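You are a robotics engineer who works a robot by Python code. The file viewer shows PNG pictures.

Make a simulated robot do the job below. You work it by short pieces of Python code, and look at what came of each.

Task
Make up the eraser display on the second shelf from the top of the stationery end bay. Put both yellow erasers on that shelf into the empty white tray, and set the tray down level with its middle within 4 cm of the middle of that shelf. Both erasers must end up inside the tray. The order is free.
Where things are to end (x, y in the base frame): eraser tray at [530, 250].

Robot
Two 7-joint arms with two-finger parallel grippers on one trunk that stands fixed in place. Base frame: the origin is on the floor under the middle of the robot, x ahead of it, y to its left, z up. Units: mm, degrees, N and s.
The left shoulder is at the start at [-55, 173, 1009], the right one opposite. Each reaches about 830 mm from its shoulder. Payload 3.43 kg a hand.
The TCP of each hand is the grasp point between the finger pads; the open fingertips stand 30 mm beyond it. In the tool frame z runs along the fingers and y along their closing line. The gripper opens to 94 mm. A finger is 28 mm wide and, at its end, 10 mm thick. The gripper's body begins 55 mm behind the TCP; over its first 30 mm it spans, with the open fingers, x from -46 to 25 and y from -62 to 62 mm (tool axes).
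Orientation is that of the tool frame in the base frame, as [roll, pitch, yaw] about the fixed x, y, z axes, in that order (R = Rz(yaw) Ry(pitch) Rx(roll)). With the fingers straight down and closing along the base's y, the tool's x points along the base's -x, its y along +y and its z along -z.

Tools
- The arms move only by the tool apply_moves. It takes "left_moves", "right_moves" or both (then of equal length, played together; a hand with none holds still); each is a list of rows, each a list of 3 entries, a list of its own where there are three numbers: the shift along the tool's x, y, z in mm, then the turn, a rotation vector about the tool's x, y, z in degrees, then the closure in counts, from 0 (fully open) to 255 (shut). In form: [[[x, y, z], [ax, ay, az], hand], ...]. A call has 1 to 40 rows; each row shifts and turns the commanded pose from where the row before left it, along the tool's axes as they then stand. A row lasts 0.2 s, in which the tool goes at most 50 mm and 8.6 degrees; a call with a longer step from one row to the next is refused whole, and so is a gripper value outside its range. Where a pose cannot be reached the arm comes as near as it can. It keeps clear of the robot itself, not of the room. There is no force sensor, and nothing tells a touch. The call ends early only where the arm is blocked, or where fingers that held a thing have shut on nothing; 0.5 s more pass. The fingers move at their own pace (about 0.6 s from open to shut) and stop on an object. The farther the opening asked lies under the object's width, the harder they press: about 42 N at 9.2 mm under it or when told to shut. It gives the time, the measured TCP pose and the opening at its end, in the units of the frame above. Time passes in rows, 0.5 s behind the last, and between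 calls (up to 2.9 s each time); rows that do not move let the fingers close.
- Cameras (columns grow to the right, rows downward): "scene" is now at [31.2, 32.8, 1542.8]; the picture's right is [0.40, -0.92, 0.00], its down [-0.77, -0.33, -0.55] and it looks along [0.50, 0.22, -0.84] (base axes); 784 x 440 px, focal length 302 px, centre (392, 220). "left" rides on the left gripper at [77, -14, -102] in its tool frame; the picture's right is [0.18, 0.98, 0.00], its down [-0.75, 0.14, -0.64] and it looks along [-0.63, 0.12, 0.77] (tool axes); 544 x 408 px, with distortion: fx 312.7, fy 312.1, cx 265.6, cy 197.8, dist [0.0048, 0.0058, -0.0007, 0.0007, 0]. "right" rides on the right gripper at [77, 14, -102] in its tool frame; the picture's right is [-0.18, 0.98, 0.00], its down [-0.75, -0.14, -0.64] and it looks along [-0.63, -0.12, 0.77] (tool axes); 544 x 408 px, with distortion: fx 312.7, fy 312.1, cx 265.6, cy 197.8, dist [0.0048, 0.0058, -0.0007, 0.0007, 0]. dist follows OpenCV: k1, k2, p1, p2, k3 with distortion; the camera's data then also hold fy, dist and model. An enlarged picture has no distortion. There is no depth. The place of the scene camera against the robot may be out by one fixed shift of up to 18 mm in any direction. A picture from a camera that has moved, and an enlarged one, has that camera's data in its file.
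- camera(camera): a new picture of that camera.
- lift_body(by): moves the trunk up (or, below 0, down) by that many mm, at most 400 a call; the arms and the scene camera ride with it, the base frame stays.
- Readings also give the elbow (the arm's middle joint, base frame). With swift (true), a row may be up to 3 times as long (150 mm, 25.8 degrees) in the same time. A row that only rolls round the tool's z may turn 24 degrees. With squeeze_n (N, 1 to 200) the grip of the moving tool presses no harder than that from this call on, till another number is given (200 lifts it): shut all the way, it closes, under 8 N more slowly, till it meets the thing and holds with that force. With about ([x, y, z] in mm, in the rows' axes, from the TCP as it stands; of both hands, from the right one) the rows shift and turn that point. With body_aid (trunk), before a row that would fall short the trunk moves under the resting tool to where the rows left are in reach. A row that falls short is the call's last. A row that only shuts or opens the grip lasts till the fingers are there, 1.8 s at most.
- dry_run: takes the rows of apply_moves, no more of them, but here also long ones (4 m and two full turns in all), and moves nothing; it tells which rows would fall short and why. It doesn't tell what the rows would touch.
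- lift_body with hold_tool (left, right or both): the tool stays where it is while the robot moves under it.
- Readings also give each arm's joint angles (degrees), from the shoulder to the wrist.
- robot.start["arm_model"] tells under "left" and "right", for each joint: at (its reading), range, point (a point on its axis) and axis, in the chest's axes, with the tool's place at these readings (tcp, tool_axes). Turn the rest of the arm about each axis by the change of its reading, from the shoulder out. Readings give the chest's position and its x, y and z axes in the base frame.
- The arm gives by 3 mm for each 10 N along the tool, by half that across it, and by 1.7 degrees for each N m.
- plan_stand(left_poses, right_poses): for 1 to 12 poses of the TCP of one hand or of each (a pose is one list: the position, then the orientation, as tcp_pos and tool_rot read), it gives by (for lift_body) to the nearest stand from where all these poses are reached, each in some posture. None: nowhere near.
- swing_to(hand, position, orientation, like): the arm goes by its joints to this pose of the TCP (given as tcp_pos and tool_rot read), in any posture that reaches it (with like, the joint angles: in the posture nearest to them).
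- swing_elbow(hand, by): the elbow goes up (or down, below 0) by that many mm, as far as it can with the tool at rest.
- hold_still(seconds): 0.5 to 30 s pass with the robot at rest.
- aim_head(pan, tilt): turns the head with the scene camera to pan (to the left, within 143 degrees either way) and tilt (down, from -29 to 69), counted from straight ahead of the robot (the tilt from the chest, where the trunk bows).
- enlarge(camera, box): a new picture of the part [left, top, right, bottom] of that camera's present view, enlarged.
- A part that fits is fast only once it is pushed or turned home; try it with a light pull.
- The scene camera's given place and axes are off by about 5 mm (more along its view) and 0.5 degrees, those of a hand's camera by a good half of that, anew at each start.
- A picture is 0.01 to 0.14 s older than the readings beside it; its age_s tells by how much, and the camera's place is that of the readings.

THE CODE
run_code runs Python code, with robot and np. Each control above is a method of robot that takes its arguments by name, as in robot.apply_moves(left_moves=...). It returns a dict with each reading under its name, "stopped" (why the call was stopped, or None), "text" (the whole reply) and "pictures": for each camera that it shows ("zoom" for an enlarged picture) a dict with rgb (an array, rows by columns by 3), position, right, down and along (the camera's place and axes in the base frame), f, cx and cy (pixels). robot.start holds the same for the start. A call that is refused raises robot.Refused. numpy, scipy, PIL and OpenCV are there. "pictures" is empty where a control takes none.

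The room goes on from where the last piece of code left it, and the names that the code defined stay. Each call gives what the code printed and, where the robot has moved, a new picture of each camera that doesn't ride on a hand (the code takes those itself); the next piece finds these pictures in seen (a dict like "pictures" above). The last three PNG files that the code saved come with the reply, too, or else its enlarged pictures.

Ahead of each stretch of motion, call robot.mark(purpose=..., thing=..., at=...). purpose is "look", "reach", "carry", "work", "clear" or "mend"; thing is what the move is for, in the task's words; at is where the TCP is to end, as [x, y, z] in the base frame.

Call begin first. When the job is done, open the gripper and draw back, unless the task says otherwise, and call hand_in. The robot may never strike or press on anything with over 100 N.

Request:
begin()

```text
The code runs in /workdir/runs/start0.
clock: 0.0
left_tcp_pos: [193.1, 226.9, 1258.4]
left_tool_rot: [-180.0, 0.0, -180.0]
left_finger_gap: 94.0
left_joint angles: [37.1, -22.5, 39.0, 80.2, -6.4, 109.4, -3.3]
left_elbow: [-73.7, 207.7, 1333.1]
right_tcp_pos: [296.1, -0.9, 1147.4]
right_tool_rot: [180.0, 0.0, 180.0]
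right_finger_gap: 93.9
right_joint angles: [-41.0, 15.9, 4.4, 79.8, -20.9, 92.9, 44.5]
right_elbow: [76.4, -200.8, 1302.3]
trunk travel left (down, up): [-285.0, 50.0]
chest position: [-85.3, 0.3, 1012.2]
chest axes: [[0.9904, -0.0002, -0.1385], [0.0002, 1.0, 0.0], [0.1385, 0.0, 0.9904]]
head pan, tilt: [23.6, 56.7]
at 0 s; pictures: scene
```

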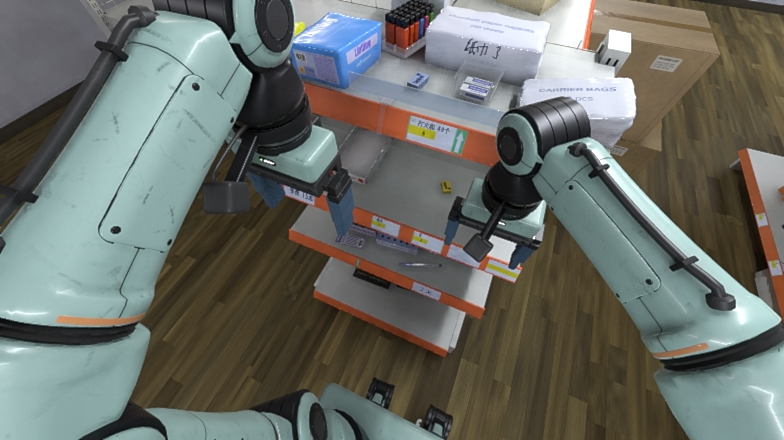

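```python
from PIL import Image
import json
print({k:v for k,v in robot.start.items() if k not in('pictures','text')})
def save(p,name,scale=1):
    im=Image.fromarray(np.asarray(p['rgb']).astype('uint8'))
    if scale!=1: im=im.resize((int(im.width*scale),int(im.height*scale)),Image.LANCZOS)
    im.save(name)
S0=robot.start['pictures']['scene']
print({k:v for k,v in S0.items() if k!='rgb'})
r=robot.enlarge(camera='scene',box=[270,80,550,300]);Z0=r['pictures']['zoom'];save(Z0,'z0.png')
print({k:v for k,v in Z0.items() if k!='rgb'},Z0['rgb'].shape)
L0=robot.camera(camera='left')['pictures']['left'];save(L0,'l0.png',1.5)
R0=robot.camera(camera='right')['pictures']['right'];save(R0,'r0.png',1.5)
print({k:v for k,v in L0.items() if k!='rgb'})
```

```text
{'stopped': None, 'clock': 0.0, 'left_tcp_pos': [193.1, 226.9, 1258.4], 'left_tool_rot': [-180.0, 0.0, -180.0], 'left_finger_gap': 94.0, 'left_joint angles': [37.1, -22.5, 39.0, 80.2, -6.4, 109.4, -3.3], 'left_elbow': [-73.7, 207.7, 1333.1], 'right_tcp_pos': [296.1, -0.9, 1147.4], 'right_tool_rot': [180.0, 0.0, 180.0], 'right_finger_gap': 93.9, 'right_joint angles': [-41.0, 15.9, 4.4, 79.8, -20.9, 92.9, 44.5], 'right_elbow': [76.4, -200.8, 1302.3], 'trunk travel left (down, up)': [-285.0, 50.0], 'chest position': [-85.3, 0.3, 1012.2], 'chest axes': [[0.9904, -0.0002, -0.1385], [0.0002, 1.0, 0.0], [0.1385, 0.0, 0.9904]], 'head pan, tilt': [23.6, 56.7], 'arm_model': {'left': {'at': [37.08, -22.45, 39.01, 80.17, -6.41, 109.43, -3.25], 'range': [[-129.0, 129.0], [-84.0, 118.0], [-147.0, 147.0], [2.0, 147.0], [-164.0, 164.0], [-115.0, 115.0], [-172.0, 172.0]], 'point': [[30.0, 119.2, -148.5], [30.0, 173.4, 0.0], [0.5, 183.2, 91.6], [-34.4, 207.2, 316.1], [33.5, 215.6, 391.2], [212.9, 226.4, 484.2], [222.6, 226.4, 414.9]], 'axis':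 [[0.0, 0.3429, 0.9394], [-0.6029, 0.7495, -0.2736], [0.3047, -0.1006, -0.9471], [-0.0043, 0.9942, -0.107], [-0.8864, -0.0533, -0.4599], [-0.056, 0.9984, -0.0079], [-0.1385, 0.0001, 0.9904]], 'slides': [False, False, False, False, False, False, False], 'tcp': [241.3, 226.3, 281.2], 'tool_axes': [[-0.9904, 0.0002, -0.1385], [0.0002, 1.0, -0.0001], [0.1385, -0.0001, -0.9904]]}, 'right': {'at': [-41.04, 15.95, 4.39, 79.79, -20.95, 92.94, 44.46], 'range': [[-129.0, 129.0], [-84.0, 118.0], [-147.0, 147.0], [2.0, 147.0], [-164.0, 164.0], [-115.0, 115.0], [-172.0, 172.0]], 'point': [[30.0, -119.2, -148.5], [30.0, -173.4, 0.0], [50.0, -188.9, 93.3], [120.7, -198.9, 310.4], [190.3, -142.5, 358.5], [331.7, -1.0, 388.8], [341.4, -1.0, 319.5]], 'axis': [[0.0, 0.3429, -0.9394], [-0.6565, 0.7086, 0.2587], [0.2072, -0.1603, 0.9651], [-0.7101, 0.6539, 0.2611], [0.699, 0.6993, 0.1498], [-0.6935, 0.7139, -0.0971], [0.1387, 0.0, -0.9903]], 'slides': [False, False, False, False, False, False, False], 'tcp': [360.1, -1.0, 185.8], 'tool_axes': [[-0.9903, 0.0002, -0.1387], [0.0002, 1.0, 0.0001], [0.1387, 0.0, -0.9903]]}}}
{'position': array([  31.2,   32.8, 1542.8]), 'right': array([ 0.3994, -0.9168,  0.    ]), 'down': array([-0.766 , -0.3338, -0.5494]), 'along': array([ 0.5037,  0.2195, -0.8356]), 'f': 301.8, 'cx': 392.0, 'cy': 220.0, 'age_s': 0.029}
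{'position': array([  31.2,   32.8, 1542.8]), 'right': array([ 0.3994, -0.9168,  0.    ]), 'down': array([-0.766 , -0.3338, -0.5494]), 'along': array([ 0.5037,  0.2195, -0.8356]), 'f': 603.5, 'cx': 356.0, 'cy': 280.0, 'age_s': 0.029} (440, 784, 3)
{'position': array([ 115.7,  210.8, 1358.4]), 'right': array([-1.830e-01,  9.831e-01, -7.000e-04]), 'down': array([0.7541, 0.1408, 0.6414]), 'along': array([ 0.6307,  0.1169, -0.7672]), 'f': 312.7, 'cx': 265.6, 'cy': 197.8, 'fy': 312.1, 'dist': array([ 0.0048,  0.0058, -0.0007,  0.0007,  0.    ]), 'model': 'radial', 'age_s': 0.021}
at 0 s; pictures: z0.png, l0.png, r0.png
```

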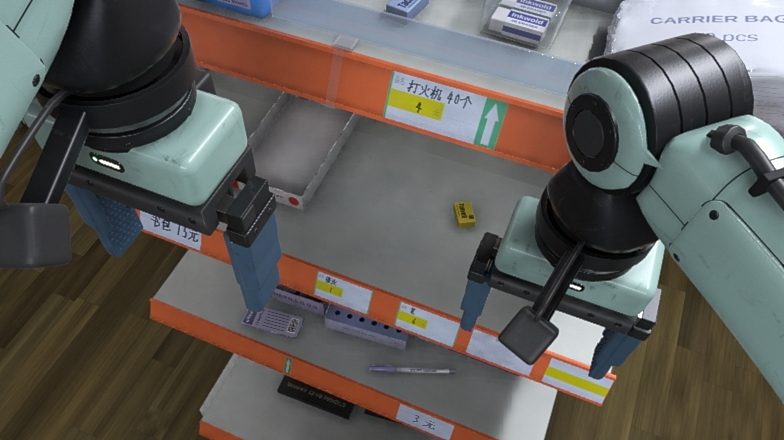

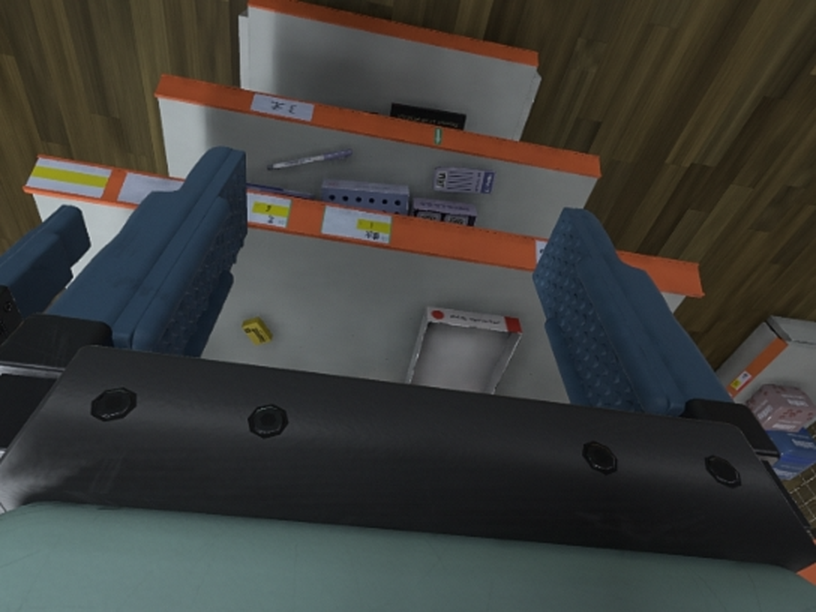

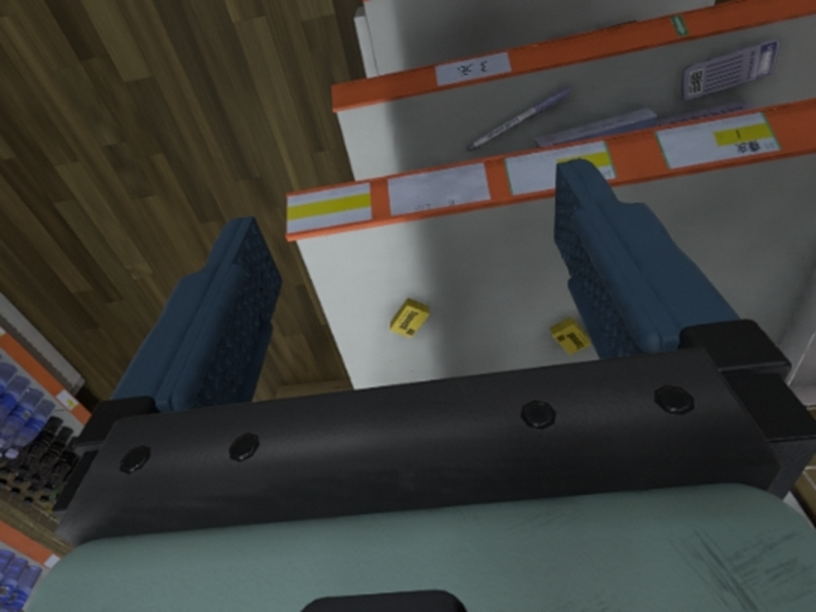

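```python
import cv2
from scipy.spatial.transform import Rotation as Rot
def ray(p,u,v):
    fy=p.get('fy',p['f'])
    if 'dist' in p and p['dist'] is not None:
        K=np.array([[p['f'],0,p['cx']],[0,fy,p['cy']],[0,0,1]])
        x,y=cv2.undistortPoints(np.array([[[u,v]]],float),K,np.array(p['dist'],float))[0,0]
    else:
        x=(u-p['cx'])/p['f'];y=(v-p['cy'])/fy
    d=np.array(p['right'])*x+np.array(p['down'])*y+np.array(p['along'])
    return np.array(p['position'],float),d/np.linalg.norm(d)
def hit(p,u,v,z,ax=2):
    o,d=ray(p,u,v);return o+d*(z-o[ax])/d[ax]
def tri(*obs):
    A=np.zeros((3,3));b=np.zeros(3);rs=[ray(*o) for o in obs]
    for o,d in rs:
        M=np.eye(3)-np.outer(d,d);A+=M;b+=M@o
    X=np.linalg.solve(A,b)
    return X.round(1),[round(float(np.linalg.norm(np.cross(X-o,d))),1) for o,d in rs]
def proj(p,X):
    d=np.array(X,float)-p['position'];z=d@p['along']
    return np.array([p['cx']+p['f']*(d@p['right'])/z,p['cy']+p.get('fy',p['f'])*(d@p['down'])/z])
def zoom(cam,box,name=None):
    p=robot.enlarge(camera=cam,box=box)['pictures']['zoom']
    if name: save(p,name)
    return p
Zs1=zoom('scene',[330,110,470,210],'a.png')
Zl1=zoom('left',[140,170,380,270],'b.png')
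Zr1=zoom('right',[170,100,420,270],'c.png')
for p in(Zs1,Zl1,Zr1):print(p['rgb'].shape,p['f'],p['cx'],p['cy'])
```

```text
(440, 784, 3) 1327.7 356.8 484.0
(410, 544, 3) 709.4 284.7 154.1
(410, 544, 3) 681.5 208.2 232.4
at 0 s; pictures: a.png, b.png, c.png
```

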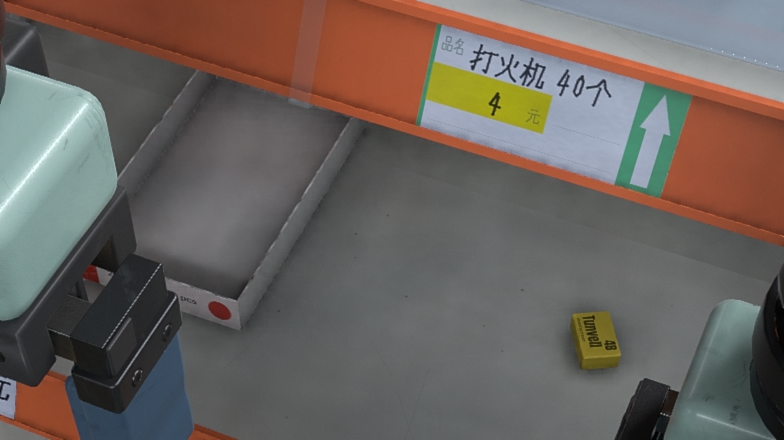

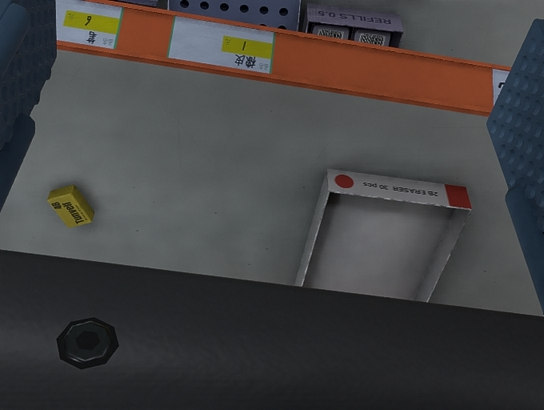

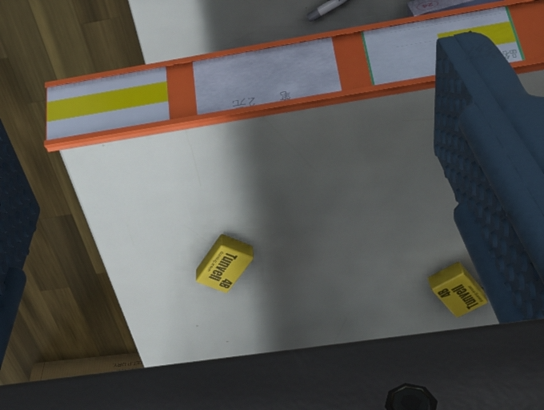

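```python
Es=zoom('scene',[416,170,476,204]);El=zoom('left',[142,198,202,243]);Er=zoom('right',[350,202,410,247]);Er2=zoom('right',[243,190,303,235])
for p in(Es,El,Er,Er2):print(p['rgb'].shape,p['f'],p['cx'],p['cy'])
save(Es,'a.png')
Image.fromarray(np.hstack([El['rgb'],Er['rgb']])).save('b.png');save(Er2,'c.png')
```

```text
(440, 784, 3) 3905.1 -306.8 647.1
(410, 544, 3) 2838.6 1121.6 -2.1
(410, 544, 3) 2842.0 -765.6 -38.3
(410, 544, 3) 2834.8 204.9 71.1
at 0 s; pictures: a.png, b.png, c.png
```

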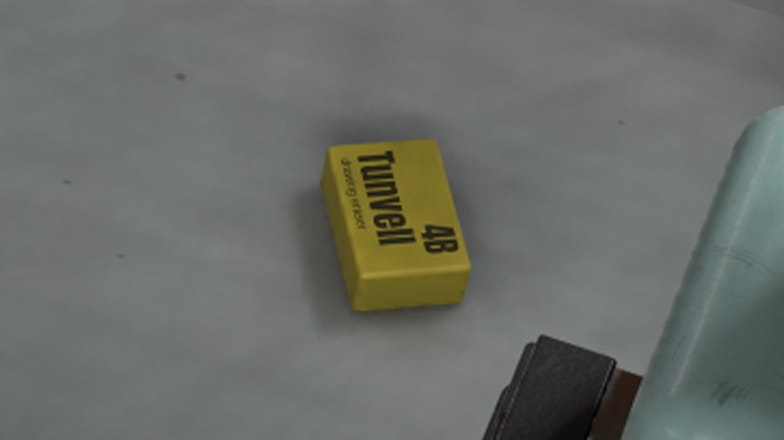

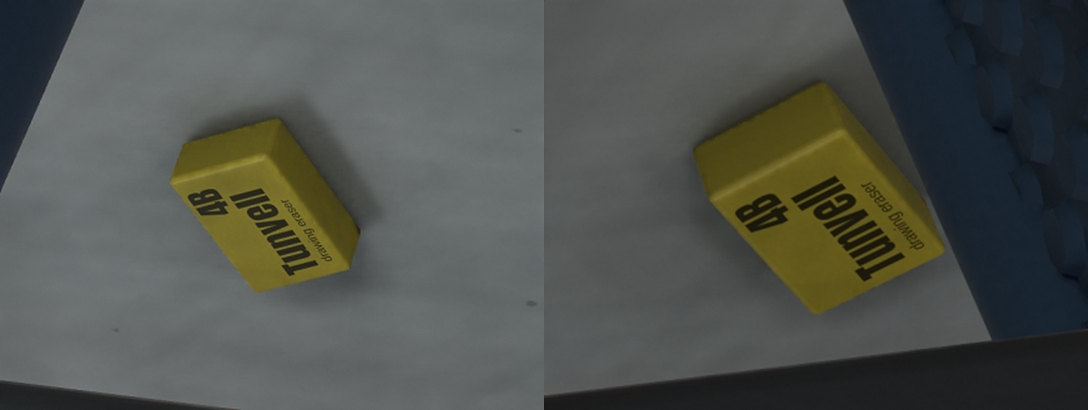

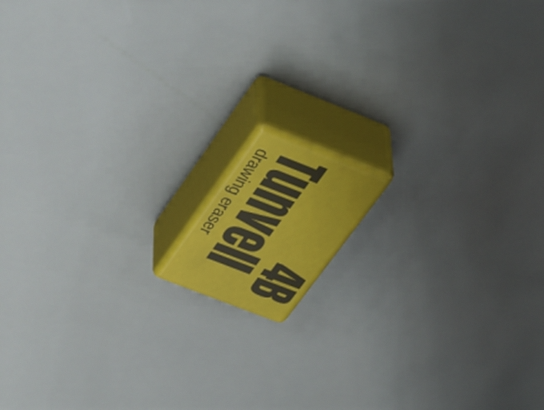

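```python
np.set_printoptions(suppress=True,precision=1)
c={'4B':((471,266),(170,181),(711-544,199)),'near l':((358,274),(266,155),(843-544,128)),'far l':((329,146),(350,268),(944-544,251)),'far r':((437,139),(257,293),(816-544,316)),
'b 4B':((463,302),(183,144),(694-544,149)),'b near l':((353,311),(279,117),(824-544,81))}
for k,(a,b,d) in c.items():
    print(k,tri((Es,*a),(El,*b),(Er,*d)),tri((El,*b),(Er,*d)))
print('tray near right top',tri((Zs1,238,301),(Zl1,328,191)),'bottom',tri((Zs1,241,329),(Zl1,327,169)))
Ts=zoom('scene',[325,115,415,190],'a.png');Tl=zoom('left',[260,190,360,270],'b.png')
Zs2=zoom('scene',[280,0,660,200],'c.png')
```

```text
4B (array([540.8,  91.5, 940.9]), [5.6, 2.4, 3.4]) (array([540.3,  94.1, 943. ]), [0.5, 0.5])
near l (array([529.9, 110.8, 940.8]), [5.1, 2.3, 2.8]) (array([530.1, 113.1, 942.2]), [0.3, 0.3])
far l (array([559.6, 127.2, 940.4]), [5.7, 2.8, 3.0]) (array([560.4, 129.9, 941.3]), [0.2, 0.2])
far r (array([570. , 108.1, 940.9]), [6.2, 3.0, 3.3]) (array([570.5, 111. , 942.3]), [0.3, 0.3])
b 4B (array([540.4,  91.4, 930.3]), [5.9, 2.4, 3.5]) (array([539.9,  94.1, 932.7]), [0.5, 0.5])
b near l (array([529.8, 110.6, 930. ]), [5.7, 2.5, 3.4]) (array([529.9, 113.2, 931.6]), [0.7, 0.7])
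tray near right top (array([501.3, 317.9, 924.6]), [3.1, 3.1]) bottom (array([503.6, 319.1, 894.4]), [2.8, 2.8])
at 0 s; pictures: a.png, b.png, c.png
```

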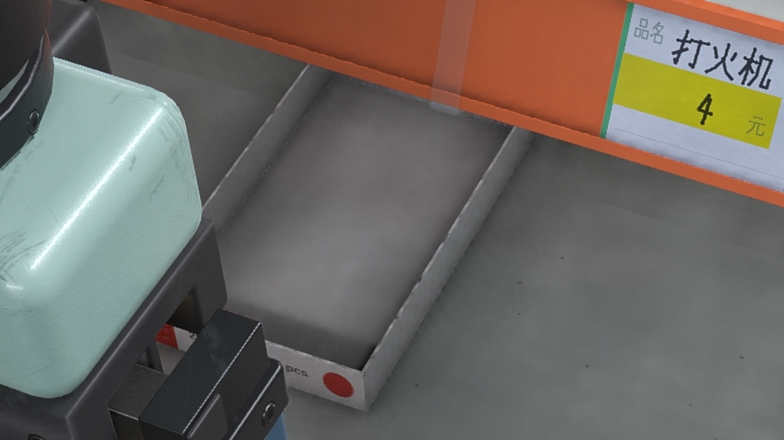

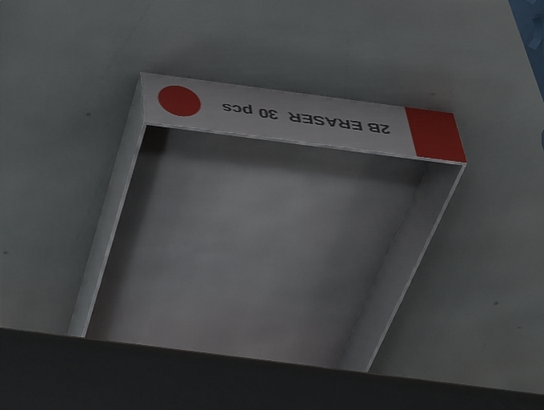

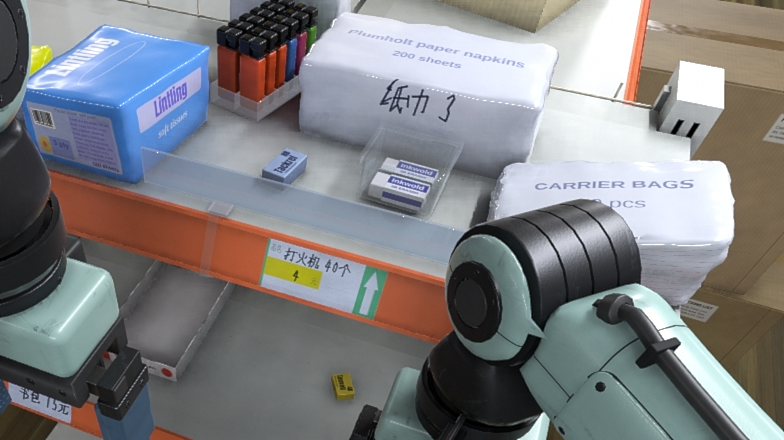

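```python
Fs=zoom('scene',[355,195,535,296],'a.png');Fl=zoom('left',[150,60,350,210],'b.png');Fr=zoom('right',[330,10,540,168],'c.png')
```

```text
at 0 s; pictures: a.png, b.png, c.png
```

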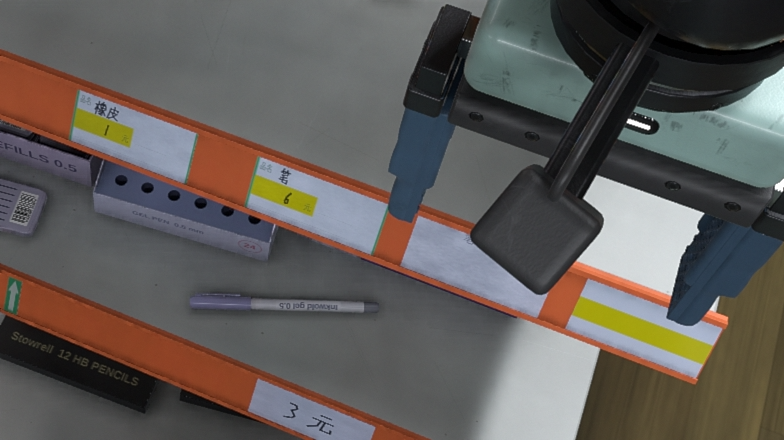

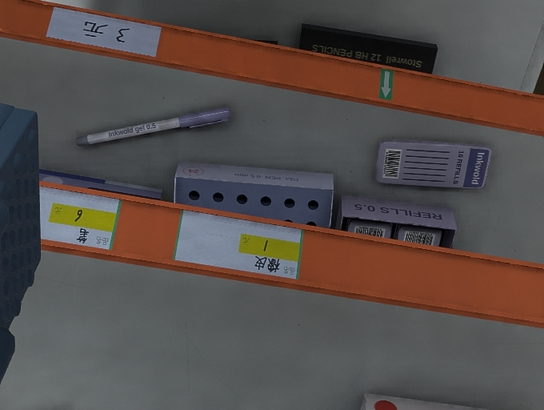

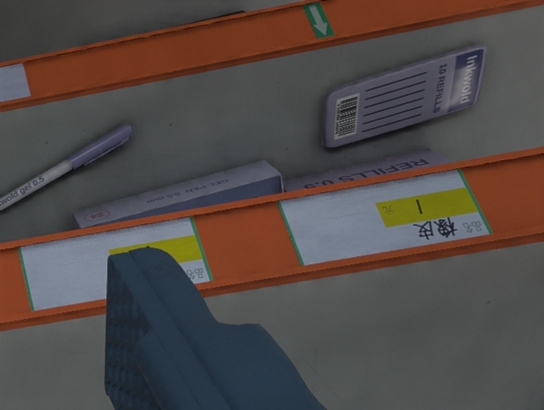

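```python
from scipy.optimize import least_squares
obs={}
for k,(a,b,d) in c.items(): obs[k]=[('s',Es,*a),('l',El,*b),('r',Er,*d)]
F={'lab1 tl':((78,90),(299,279),(492,234)),'lab1 bl':((71,138),(303,230),(461,169)),'lab1 tr':((198,133),(173,260),(301,265)),'lab1 br':((188,182),(181,210),(277,201)),
'lab2 tl':((257,156),(112,249),(213,280)),'lab2 bl':((246,206),(121,200),(193,217)),'pen':((189,302),(230,113),(131,128)),'3y tl':((256,379),(156,56),(30,96)),'3y bl':((248,412),(161,27),(24,63))}
for k,(a,b,d) in F.items(): obs[k]=[('s',Fs,*a),('l',Fl,*b),('r',Fr,*d)]
obs['tray nr top']=[('s',Ts,362,373),('l',Tl,145,123)]
obs['tray nr bot']=[('s',Ts,366,410),('l',Tl,140,72)]
obs['rail r top']=[('s',Fs,728,319),('r',Zr1,46,149)]
obs['rail r bot']=[('s',Fs,696,383),('r',Zr1,46,83)]
def adj(p,sh,rv):
    q=dict(p);R=Rot.from_rotvec(np.radians(rv));q['position']=p['position']+sh
    for k in('right','down','along'):q[k]=R.apply(p[k])
    return q
keys=list(obs);X0=np.array([tri(*[o[1:] for o in obs[k]])[0] for k in keys])
def res(x):
    C={n:(x[6*i:6*i+3],x[6*i+3:6*i+6]) for i,n in enumerate('slr')};X=x[18:].reshape(-1,3);r=[]
    for k,P in zip(keys,X):
        for n,p,u,v in obs[k]:
            r+=list((proj(adj(p,*C[n]),P)-(u,v))/p['f']/0.0012)
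    r+=list(x[:3]/10)+list(x[3:6]/0.4)+list(x[6:9]/2)+list(x[9:12]/.25)+list(x[12:15]/2)+list(x[15:18]/.25)
    return r
s=least_squares(res,np.r_[np.zeros(18),X0.ravel()]);x=s.x
print(s.cost,x[:18].reshape(3,6).round(2).tolist())
for k,P in zip(keys,x[18:].reshape(-1,3)):print(k,P)
CAL={n:(x[6*i:6*i+3],x[6*i+3:6*i+6]) for i,n in enumerate('slr')}
```

```text
9.045816265308625 [[-2.89, 6.73, 12.18, -0.11, 0.01, 0.19], [1.9, 0.84, -1.43, 0.18, -0.04, 0.15], [-1.78, -1.11, 0.94, -0.01, 0.0, -0.09]]
4B [550.4  95.3 933.5]
near l [539.2 114.8 933.4]
far l [570.  131.9 932.7]
far r [580.9 112.4 933.1]
b 4B [549.9  95.2 922.8]
b near l [538.9 114.8 922.6]
lab1 tl [405.4 257.2 916.9]
lab1 bl [387.9 256.2 887.8]
lab1 tr [404.5 180.1 918.4]
lab1 br [387.7 179.7 888.1]
lab2 tl [404.4 143.7 918.1]
lab2 bl [387.5 143.1 888.8]
pen [443.4 195.8 601.6]
3y tl [410.1 124.1 587.2]
3y bl [392.1 123.8 563.5]
tray nr top [483.7 316.9 949.3]
tray nr bot [482.4 316.1 924.3]
rail r top [ 407.  -117.1  924.3]
rail r bot [ 388.7 -119.3  879.8]
at 0 s; pictures: none, as the robot has not moved
```

```python
A=lambda p,n:adj(p,*CAL[n])
print('tray top: ',[hit(A(Tl,'l'),*q,949) for q in[(145,123),(467,163),(84,337),(368,372)]])
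print('tray top scene: ',[hit(A(Ts,'s'),*q,949) for q in[(362,373),(517,127),(308,66),(202,208)]])
print('er2',[hit(A(Er2,'r'),*q,933.3) for q in[(263,125),(393,175),(281,324),(152,272)]])
print('rail left end',hit(A(L0,'l'),703/1.5,296/1.5,924))
for xx in (370,388,405,430,460):
    print(xx,'top rail bottom',hit(A(Zs1,'s'),400,131,xx,0),hit(A(Zs1,'s'),780,246,xx,0),'top',hit(A(Zs1,'s'),440,10,xx+18,0),hit(A(Zs1,'s'),780,107,xx+18,0))
def toolR(tilt,yaw):
    return Rot.from_euler('z',yaw,degrees=True)*Rot.from_euler('y',-tilt,degrees=True)*Rot.from_matrix(np.diag([-1.,1,-1]))
def pose(p,R):return [float(a) for a in p]+[float(a) for a in R.as_euler('xyz',degrees=True)]
print(toolR(40,0).as_matrix())
print(robot.plan_stand(left_poses=[pose([540,410,960],toolR(40,0)),pose([500,300,960],toolR(40,0))],right_poses=[pose([545,105,955],toolR(40,29)),pose([490,-40,955],toolR(40,-40)),pose([520,250,960],toolR(40,20))])['text'])
```

```text
tray top:  [array([484.2, 317.1, 949. ]), array([482.1, 434.4, 949. ]), array([601.1, 319.3, 949. ]), array([601.6, 436.6, 949. ])]
tray top scene:  [array([483.5, 316.7, 949. ]), array([659.5, 318.2, 949. ]), array([658., 435., 949.]), array([545.9, 434.1, 949. ])]
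er2 [array([488.4, -31.2, 933.3]), array([501.7, -13.9, 933.3]), array([529.5, -35.6, 933.3]), array([514.7, -53.2, 933.3])]
rail left end [406.  639.1 924. ]
370 top rail bottom [ 370.   172.3 1227.1] [ 370.    34.3 1227. ] top [ 388.   166.4 1267.5] [ 388.    49.5 1266.7]
388 top rail bottom [ 388.   179.3 1209.8] [ 388.    34.  1209.8] top [ 406.   172.8 1253.1] [ 406.    50.  1252.3]
405 top rail bottom [ 405.   185.9 1193.5] [ 405.    33.8 1193.4] top [ 423.   178.8 1239.6] [ 423.    50.5 1238.7]
430 top rail bottom [ 430.   195.6 1169.5] [ 430.    33.4 1169.5] top [ 448.   187.6 1219.6] [ 448.    51.2 1218.6]
460 top rail bottom [ 460.   207.3 1140.7] [ 460.    32.9 1140.7] top [ 478.   198.2 1195.6] [ 478.    52.  1194.6]
[[-0.8  0.   0.6]
 [ 0.   1.   0. ]
 [-0.6  0.  -0.8]]
by: None
at 0 s; pictures: scene
```

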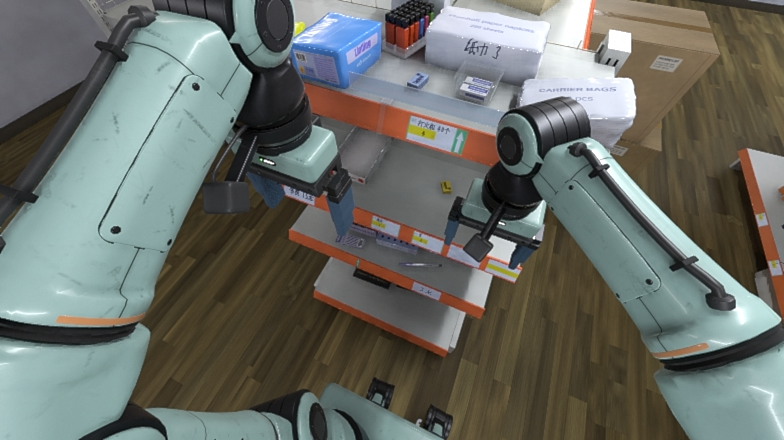

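```python
def ps(side,p,t,y):
    try: return robot.plan_stand(**{side+'_poses':[pose(p,toolR(t,y))]}).get('by')
    except Exception as e: return str(e)
for side,p,y in[('left',[550,434,960],0),('left',[550,317,960],0),('left',[510,308,960],0),('left',[510,192,960],0),('right',[545,105,955],29),('left',[545,105,955],29),('right',[495,-25,955],-39),('left',[495,-25,955],-39),('right',[510,230,960],25),('left',[510,250,960],-10)]:
    print(side,p,y,[ps(side,p,t,y) for t in(20,30,40,50)])
```

```text
left [550, 434, 960] 0 [None, 0.0, 0.0, 0.0]
left [550, 317, 960] 0 [0.0, 0.0, 0.0, 0.0]
left [510, 308, 960] 0 [0.0, 0.0, 0.0, 0.0]
left [510, 192, 960] 0 [0.0, 0.0, 0.0, 0.0]
right [545, 105, 955] 29 [None, 0.0, 0.0, 0.0]
left [545, 105, 955] 29 [0.0, 0.0, 0.0, -200.0]
right [495, -25, 955] -39 [0.0, 0.0, 0.0, 0.0]
left [495, -25, 955] -39 [0.0, 0.0, 0.0, 0.0]
right [510, 230, 960] 25 [None, None, 0.0, 0.0]
left [510, 250, 960] -10 [0.0, 0.0, 0.0, 0.0]
at 0 s; pictures: scene
```

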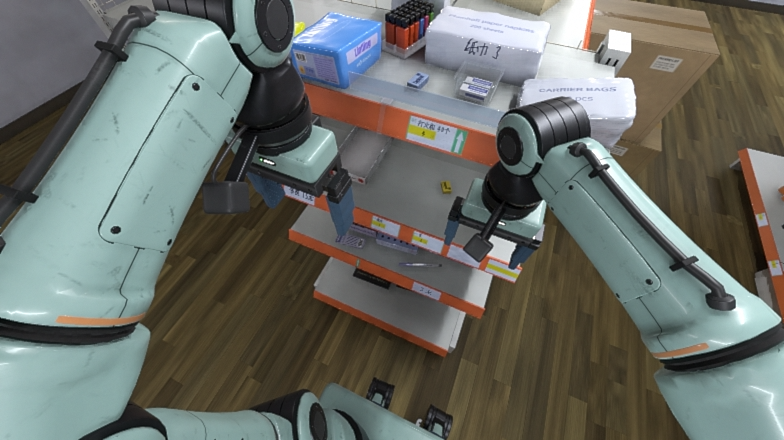

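```python
AM=robot.start['arm_model']
state=robot.start
def fk(side,q,st=None,dz=0):
    st=st or state
    m=AM[side];R=np.eye(3);t=np.zeros(3);pts=[];axs=[]
    for i in range(7):
        p=np.array(m['point'][i]);a=np.array(m['axis'][i]);a=a/np.linalg.norm(a)
        pts.append(R@p+t);axs.append(R@a)
        Ri=Rot.from_rotvec(a*np.radians(q[i]-m['at'][i])).as_matrix()
        t=t+R@(p-Ri@p);R=R@Ri
    tcp=R@np.array(m['tcp'])+t;T=R@np.array(m['tool_axes']).T
    C=np.array(st['chest axes']).T;c0=np.array(st['chest position'])+[0,0,dz]
    return C@tcp+c0,C@T,np.array(pts)@C.T+c0,np.array(axs)@C.T
def ik(side,p,R,q0,st=None,dz=0,w=0.02):
    rg=np.array(AM[side]['range']);q0=np.clip(q0,rg[:,0]+.1,rg[:,1]-.1)
    def f(q):
        t,T,_,_=fk(side,q,st,dz)
        return np.r_[t-p,300*(Rot.from_matrix(T)*R.inv()).as_rotvec(),w*(q-q0)]
    s=least_squares(f,q0,bounds=(rg[:,0],rg[:,1]),max_nfev=60)
    return s.x,np.linalg.norm(s.fun[:6])
for side in('left','right'):print(fk(side,state[side+'_joint angles'])[2])
for dz in(0,-150):
  for side,p,y in[('left',[550,434,960],0),('left',[510,308,960],0),('right',[545,105,955],29),('right',[495,-25,955],-39),('left',[495,-25,955],-39),('right',[510,230,960],25),('left',[510,250,960],-10)]:
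    q,e=ik(side,np.array(p),toolR(42,y),np.array(state[side+'_joint angles']),dz=dz)
    P=fk(side,q,dz=dz)[2]
    print(dz,side,p,y,q,round(e,1),'elbow',P[3],'j5',P[4],'wrist',P[5])
```

```text
[[ -76.1  119.5  861. ]
 [ -55.6  173.7 1008. ]
 [ -72.1  183.4 1102.8]
 [ -75.7  207.3 1330. ]
 [   1.9  215.7 1395. ]
 [ 192.5  226.5 1462.3]
 [ 192.5  226.6 1392.3]]
[[ -76.2 -118.9  861. ]
 [ -55.6 -173.1 1008. ]
 [ -22.9 -188.7 1097.7]
 [  77.1 -198.9 1302.9]
 [ 152.7 -142.6 1341. ]
 [ 297.1   -1.2 1351.5]
 [ 297.1   -1.1 1281.5]]
0 left [550, 434, 960] 0 [ 41.2  31.6  30.6  71.1 -22.3  28.7 -17.2] 0.0 elbow [ 129.8  370.3 1187.4] j5 [ 225.1  405.3 1182.1] wrist [ 412.8  434.1 1112.3]
0 left [510, 308, 960] 0 [ 21.7  18.3  14.9  98.  -40.8  14.8  15.8] 0.0 elbow [ 107.4  313.5 1251.2] j5 [ 205.   322.2 1224.5] wrist [ 372.8  308.1 1112.3]
0 right [545, 105, 955] 29 [-27.2  45.2   2.9  75.3 -44.3  24.5  25. ] 0.0 elbow [ 198.8 -132.1 1205. ] j5 [ 285.1  -79.6 1193.4] wrist [ 425.1   38.5 1107.4]
0 right [495, -25, 955] -39 [-44.2  43.8 -17.7  82.9 -60.8  57.1 102.3] 0.0 elbow [ 162.7  -90.4 1233.3] j5 [ 247.7  -38.3 1213.2] wrist [ 388.4   61.3 1107.4]
0 left [495, -25, 955] -39 [ -3.4  32.5  23.7  95.8 -50.   19.8  13.7] 0.0 elbow [ 176.2  236.4 1226.1] j5 [ 261.3  185.2 1204.5] wrist [ 388.5   61.4 1107.3]
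0 right [510, 230, 960] 25 [-43.5  57.1  -3.   61.2 -46.9  33.8  41.4] 0.0 elbow [ 182.3  -37.  1181.5] j5 [ 258.4   30.5 1180.8] wrist [ 385.7  172.1 1112.4]
0 left [510, 250, 960] -10 [ 21.8  19.1  20.5  99.8 -37.   14.9   6.8] 0.0 elbow [ 111.3  311.3 1249.8] j5 [ 209.3  309.4 1223.1] wrist [ 374.9  273.9 1112.3]
-150 left [550, 434, 960] 0 [ 33.9  27.8  32.   49.3 -21.8  53.7 -17.2] 0.0 elbow [ 131.6  344.7 1060.4] j5 [ 216.9  385.8 1097.2] wrist [ 412.8  434.1 1112.3]
-150 left [510, 308, 960] 0 [ 31.   11.7  34.5  81.6 -30.5  40.    5.1] 0.0 elbow [  73.4  309.3 1123. ] j5 [ 172.8  319.7 1140.9] wrist [ 372.8  308.1 1112.3]
-150 right [545, 105, 955] 29 [-30.7  41.    8.3  55.8 -33.8  48.1  11.4] 0.0 elbow [ 179.1 -130.3 1077.8] j5 [ 264.5  -84.6 1108.9] wrist [ 425.    38.5 1107.4]
-150 right [495, -25, 955] -39 [-46.7  37.4 -14.2  65.3 -54.5  74.7  83. ] 0.0 elbow [ 140.3 -106.9 1107.9] j5 [ 225.1  -55.7 1131.1] wrist [ 388.4   61.3 1107.4]
-150 left [495, -25, 955] -39 [ -1.   27.1  39.3  79.8 -40.1  44.4   3.8] 0.0 elbow [ 150.9  243.8 1098.3] j5 [ 237.6  195.6 1120.3] wrist [ 388.5   61.4 1107.3]
-150 right [510, 230, 960] 25 [-46.6  57.9   1.5  32.4 -36.   59.3  22.6] 0.0 elbow [ 170.8  -21.8 1034.3] j5 [ 243.2   31.7 1081.6] wrist [ 385.7  172.  1112.3]
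-150 left [510, 250, 960] -10 [ 28.8  12.3  37.5  83.6 -27.8  40.   -1.1] 0.0 elbow [  77.1  305.3 1123.2] j5 [ 177.2  306.2 1140.7] wrist [ 374.9  273.9 1112.3]
at 0 s; pictures: none, as the robot has not moved
```

```python
for z in (500,650,800,960):
    print(z,[(x,ps('left',[x,250,z],45,0)) for x in range(500,860,30)])
```

```text
500 [(500, -200.0), (530, -200.0), (560, -200.0), (590, -200.0), (620, -200.0), (650, None), (680, None), (710, None), (740, None), (770, None), (800, None), (830, None)]
650 [(500, 0.0), (530, 0.0), (560, -200.0), (590, -200.0), (620, -200.0), (650, -200.0), (680, None), (710, None), (740, None), (770, None), (800, None), (830, None)]
800 [(500, 0.0), (530, 0.0), (560, 0.0), (590, 0.0), (620, 0.0), (650, 0.0), (680, None), (710, None), (740, None), (770, None), (800, None), (830, None)]
960 [(500, 0.0), (530, 0.0), (560, 0.0), (590, 0.0), (620, 0.0), (650, 0.0), (680, None), (710, None), (740, None), (770, None), (800, None), (830, None)]
at 0 s; pictures: scene
```

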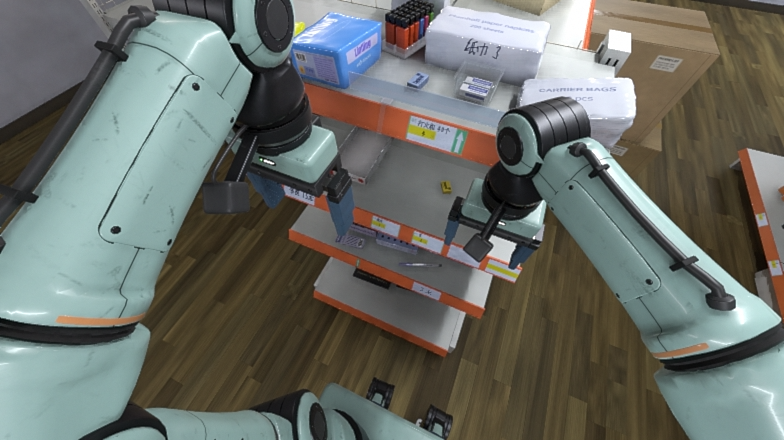

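```python
robot.mark(purpose='reach',thing='eraser tray',at=[193,227,1148])
state=robot.lift_body(by=-110);print(state['text'])
S1=robot.camera(camera='scene')['pictures']['scene'];print({k:v for k,v in S1.items() if k!='rgb'})
L1=robot.camera(camera='left')['pictures']['left'];save(L1,'a.png',1.5)
R1=robot.camera(camera='right')['pictures']['right'];save(R1,'b.png',1.5)
```

```text
clock: 2.0
left_tcp_pos: [194.0, 226.7, 1148.7]
left_tool_rot: [-180.0, 0.0, -180.0]
left_finger_gap: 94.0
left_joint angles: [16.3, -16.3, 31.7, 76.3, -14.5, 111.0, 6.8]
left_elbow: [-72.2, 248.8, 1214.1]
right_tcp_pos: [296.7, -0.2, 1037.8]
right_tool_rot: [180.0, 0.0, 180.0]
right_finger_gap: 93.9
right_joint angles: [-40.4, 17.4, 6.2, 74.3, -23.7, 94.9, 43.8]
right_elbow: [77.2, -196.6, 1186.0]
trunk travel left (down, up): [-175.0, 160.0]
chest position: [-107.4, 0.0, 905.4]
chest axes: [[0.9816, 0.0, -0.191], [0.0, 1.0, 0.0], [0.191, 0.0, 0.9816]]
head pan, tilt: [23.6, 56.7]
{'position': array([  35.5,   32.8, 1431.9]), 'right': array([ 0.4, -0.9, -0. ]), 'down': array([-0.8, -0.3, -0.5]), 'along': array([ 0.5,  0.2, -0.8]), 'f': 301.8, 'cx': 392.0, 'cy': 220.0, 'age_s': 0.016}
at 2 s; pictures: scene, a.png, b.png
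```

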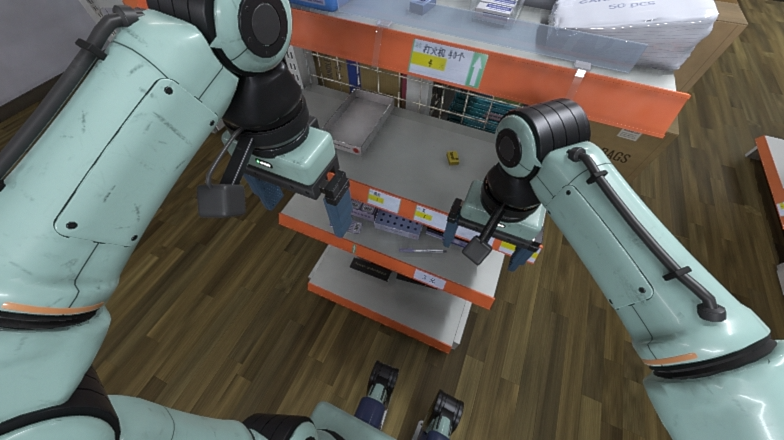

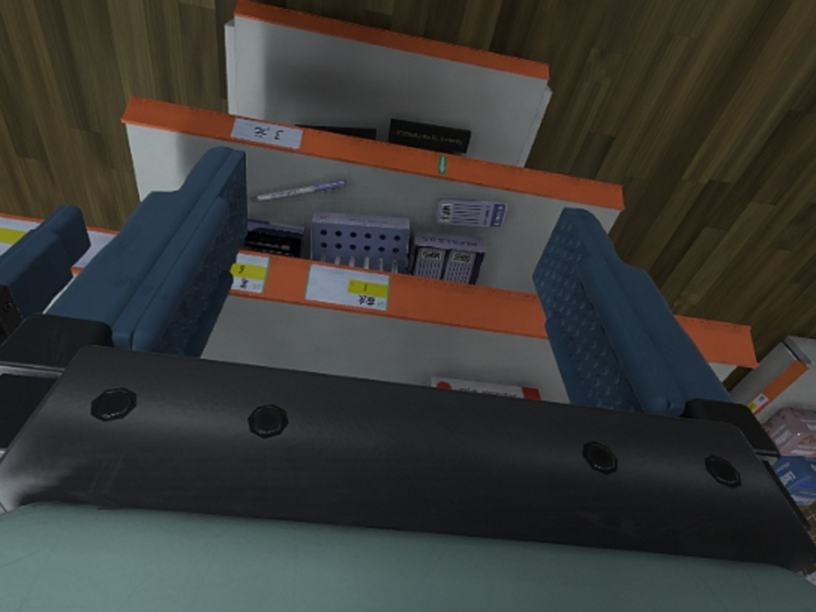

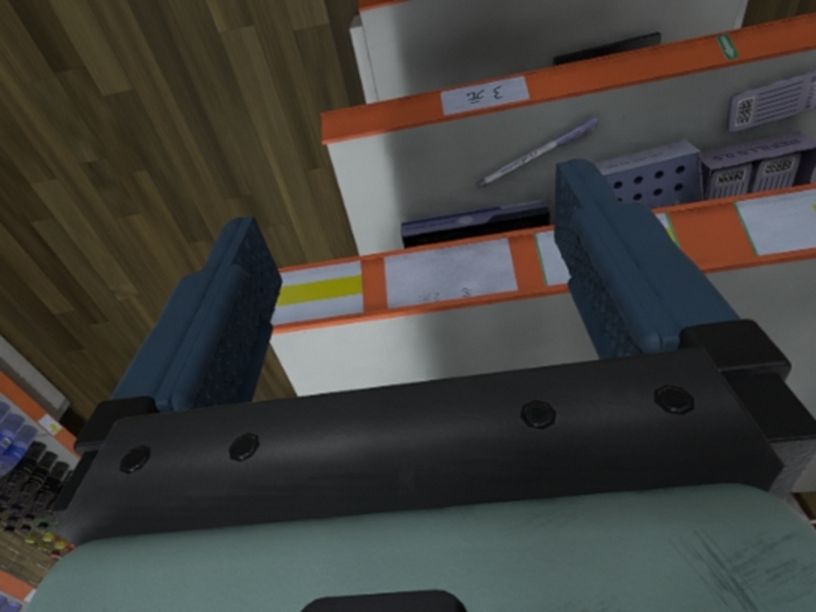

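```python
Ts1=zoom('scene',[310,80,450,160],'a.png');Us1=zoom('scene',[390,20,520,95],'b.png');Fs1=zoom('scene',[330,140,560,295],'c.png')
Es1=zoom('scene',[423,141,483,175])
Fl1=zoom('left',[150,70,370,270]);Fr1=zoom('right',[240,10,544,220])
```

```text
at 2 s; pictures: a.png, b.png, c.png
```

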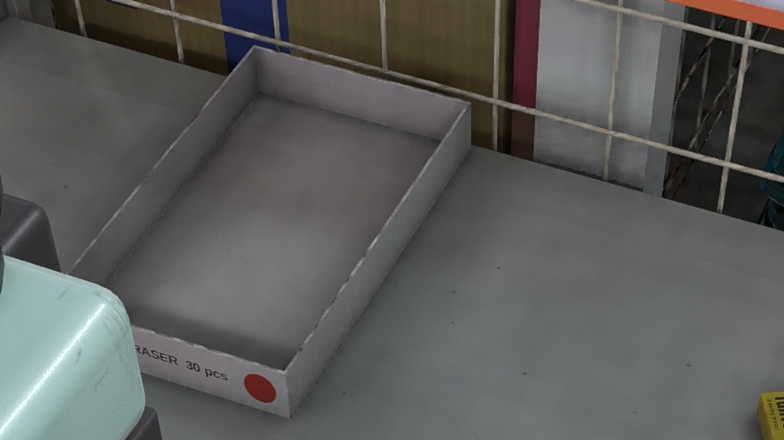

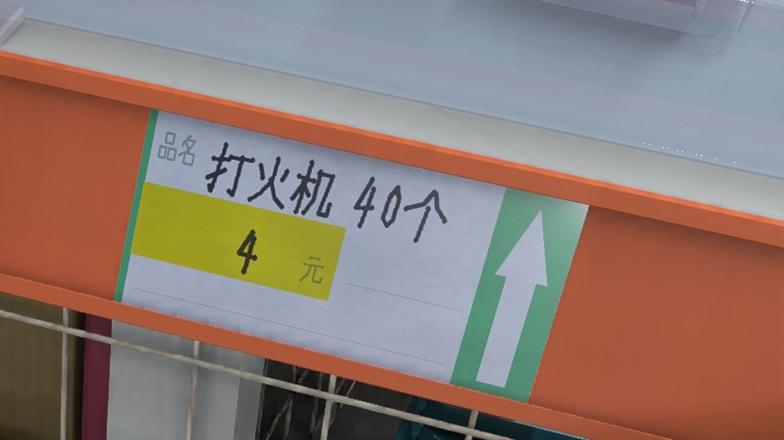

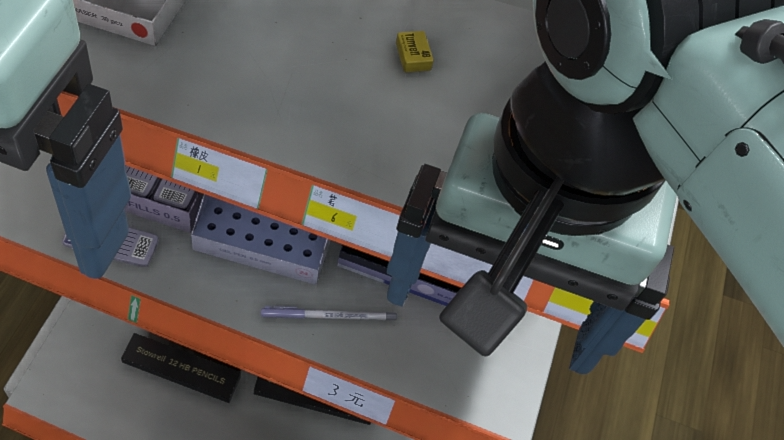

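```python
save(Es1,'a.png');save(Fl1,'b.png',2);save(Fr1,'c.png',2)
```

```text
at 2 s; pictures: a.png, b.png, c.png
```

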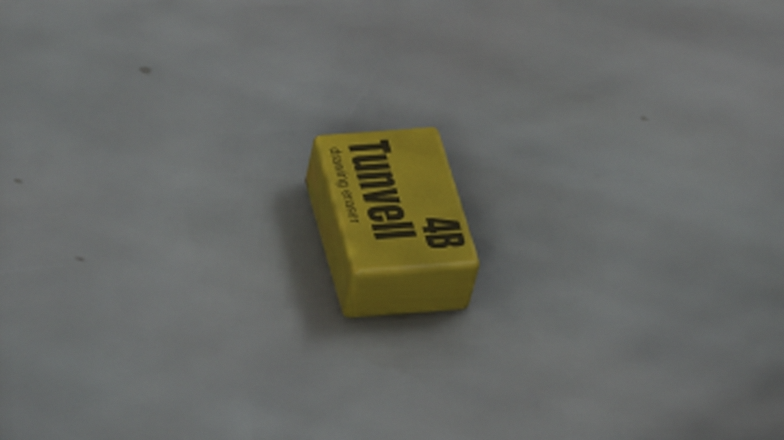

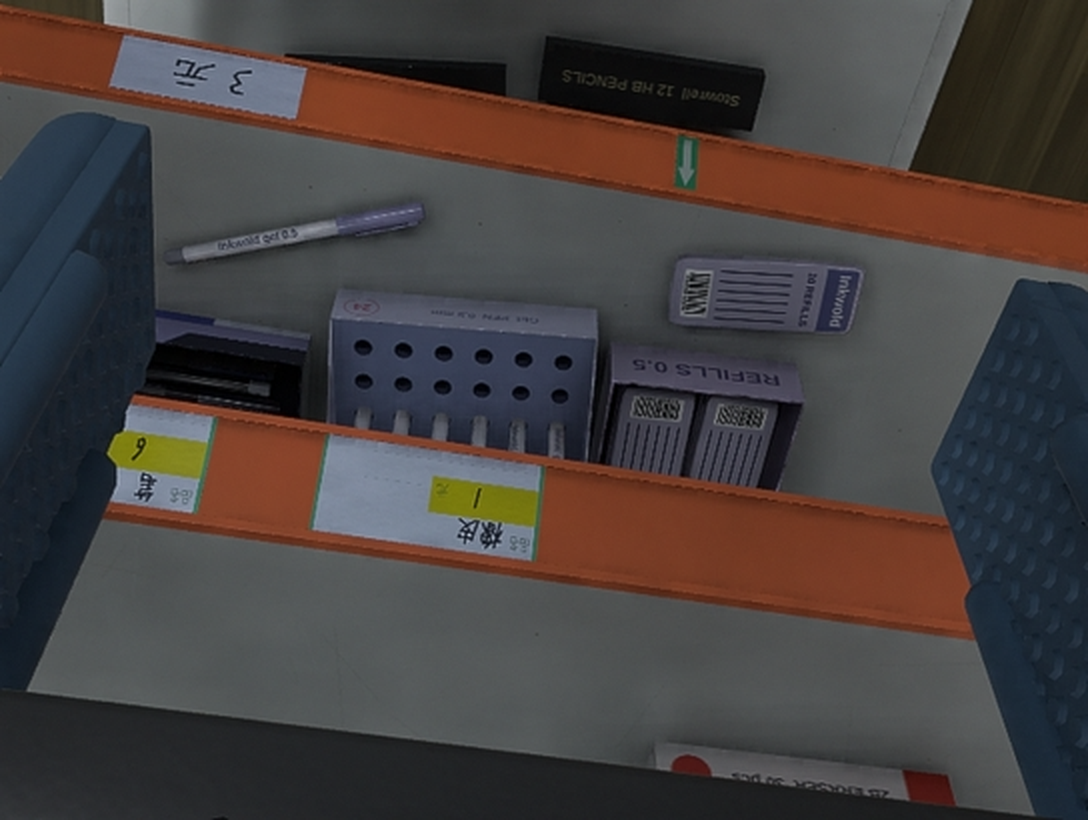

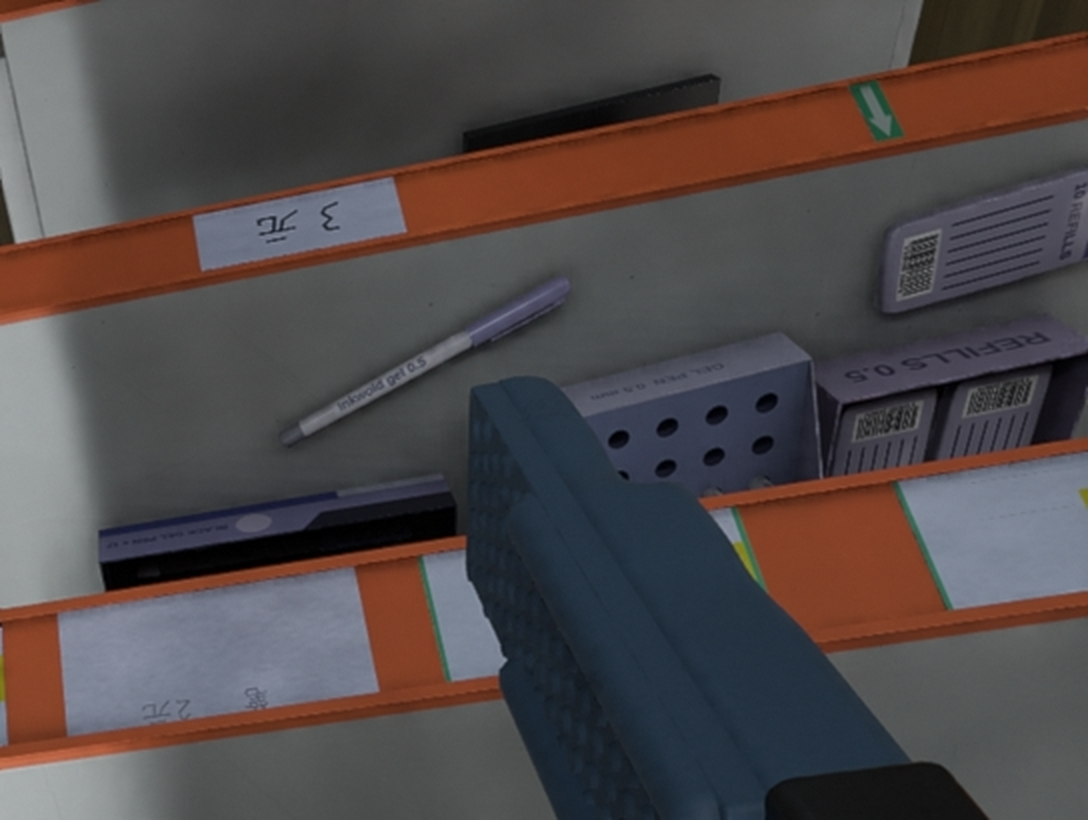

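```python
def add(k,*o): obs.setdefault(k,[]).append(o)
for k,q in {'4B':(479,262),'near l':(352,269),'far l':(315,136),'far r':(439,127),'b 4B':(469,308),'b near l':(345,318)}.items(): add(k,'s',Es1,*q)
for k,q in {'lab1 tl':(177,138),'lab1 bl':(171,177),'lab1 tr':(267,169),'lab1 br':(259,209),'lab2 tl':(312,185),'lab2 bl':(302,224),'pen':(260,312),'3y tl':(309,367),'3y bl':(302,391)}.items(): add(k,'s',Fs1,*q)
for k,q in {'lab1 tl':(536,561),'lab1 bl':(545,466),'lab1 tr':(311,529),'lab1 br':(327,434),'lab2 tl':(197,513),'lab2 bl':(217,418),'pen':(426,212),'3y tl':(297,119),'3y bl':(307,68),'tray nr bot':(654,743)}.items(): add(k,'l',Fl1,q[0]/2,q[1]/2)
for k,q in {'lab1 tr':(948,610),'lab1 br':(894,482),'lab2 bl':(737,507),'pen':(570,284),'3y tl':(407,232),'3y bl':(394,177)}.items(): add(k,'r',Fr1,q[0]/2,q[1]/2)
add('tray nr top','s',Ts1,286,372);add('tray nr bot','s',Ts1,290,418)
for k,a,b in[('top tl',(437,24),(151,110)),('top bl',(416,124),(114,300)),('top tr',(692,96),(589,206)),('top br',(661,196),(527,404)),('arrow',(665,96),(541,210))]:
    obs[k]=[('s',Zs1,*a),('s',Us1,*b)]
def adj(p,sh,rv):
    q=dict(p);B=np.array([p['right'],p['down'],p['along']]).T
    q['position']=p['position']+B@sh;B2=B@Rot.from_rotvec(np.radians(rv)).as_matrix()
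    q['right'],q['down'],q['along']=B2.T
    return q
def bundle(verbose=True):
    global CAL,PT
    keys=[k for k in obs if len(obs[k])>1];X0=np.array([tri(*[o[1:] for o in obs[k]])[0] for k in keys])
    def res(x):
        C={n:(x[6*i:6*i+3],x[6*i+3:6*i+6]) for i,n in enumerate('slr')};X=x[18:].reshape(-1,3);r=[];cache={}
        for k,P in zip(keys,X):
            for n,p,u,v in obs[k]:
                if id(p) not in cache: cache[id(p)]=adj(p,*C[n])
                r+=list((proj(cache[id(p)],P)-(u,v))/p['f']/np.hypot(0.001,0.4/np.linalg.norm(P-p['position'])))
        r+=list(x[:3]/10)+list(x[3:6]/0.4)+list(x[6:9]/2)+list(x[9:12]/.25)+list(x[12:15]/2)+list(x[15:18]/.25)
        return r
    s=least_squares(res,np.r_[np.zeros(18),X0.ravel()],loss='soft_l1');x=s.x
    CAL={n:(x[6*i:6*i+3],x[6*i+3:6*i+6]) for i,n in enumerate('slr')}
    PT=dict(zip(keys,x[18:].reshape(-1,3)))
    print(s.cost,x[:18].reshape(3,6).round(2).tolist())
    if verbose:
        for k in PT:print(k,PT[k])
bundle()
zt=PT['tray nr top'][2];zs=PT['b 4B'][2]
print('tray',[hit(A(Ts1,'s'),*q,zt) for q in[(286,372),(470,102),(253,46),(70,272)]],[hit(A(Tl,'l'),*q,zt) for q in[(145,123),(467,163),(368,372)]])
print('shelf back',[hit(A(Ts1,'s'),*q,zs) for q in[(560,168),(780,230),(60,30)]])
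print('er2',[hit(A(Er2,'r'),*q,zs+10.7) for q in[(263,125),(393,175),(281,324),(152,272)]])
print('rail left end',hit(A(L0,'l'),703/1.5,296/1.5,zs))
```

```text
36.52194448072807 [[-9.72, -8.1, -3.51, 0.02, -0.15, 0.08], [-1.54, 0.99, 2.8, -0.15, 0.5, 0.12], [0.11, -1.52, -5.1, 0.06, 0.42, 0.36]]
4B [540.9  99.1 943.4]
near l [529.8 118.3 943.7]
far l [559.8 134.8 943.1]
far r [570.7 115.7 943.1]
b 4B [540.5  99.  932.9]
b near l [529.5 118.2 933. ]
lab1 tl [398.3 256.7 929.8]
lab1 bl [381.4 256.2 900.7]
lab1 tr [397.5 182.1 931. ]
lab1 br [381.  181.8 901.2]
lab2 tl [397.6 146.2 929.7]
lab2 bl [381.2 146.1 900.8]
pen [433.8 199.1 627.4]
3y tl [401.5 129.6 613.4]
3y bl [384.8 129.6 587.5]
tray nr top [477.8 315.8 957.8]
tray nr bot [474.4 314.4 935.9]
rail r top [ 396.  -105.6  940.8]
rail r bot [ 379.  -107.6  897.1]
top tl [ 389.3  170.4 1259.3]
top bl [ 374.4  170.9 1227.5]
top tr [ 388.    81.  1259.6]
top br [ 377.2   81.6 1224.8]
arrow [ 387.    89.4 1257.5]
tray [array([477.8, 315.4, 957.8]), array([674.4, 317.6, 957.8]), array([673.3, 432.3, 957.8]), array([495.7, 429.1, 957.8])] [array([477.8, 315.7, 957.8]), array([476.1, 431. , 957.8]), array([593.4, 433.3, 957.8])]
shelf back [array([677.2, 271.7, 932.9]), array([675.5, 161.2, 932.9]), array([679.1, 550.6, 932.9])]
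er2 [array([478.9, -24.6, 943.6]), array([492. ,  -7.7, 943.6]), array([518.9, -28.8, 943.6]), array([504.3, -45.9, 943.6])]
rail left end [402.  633.3 932.9]
at 2 s; pictures: none, as the robot has not moved
```

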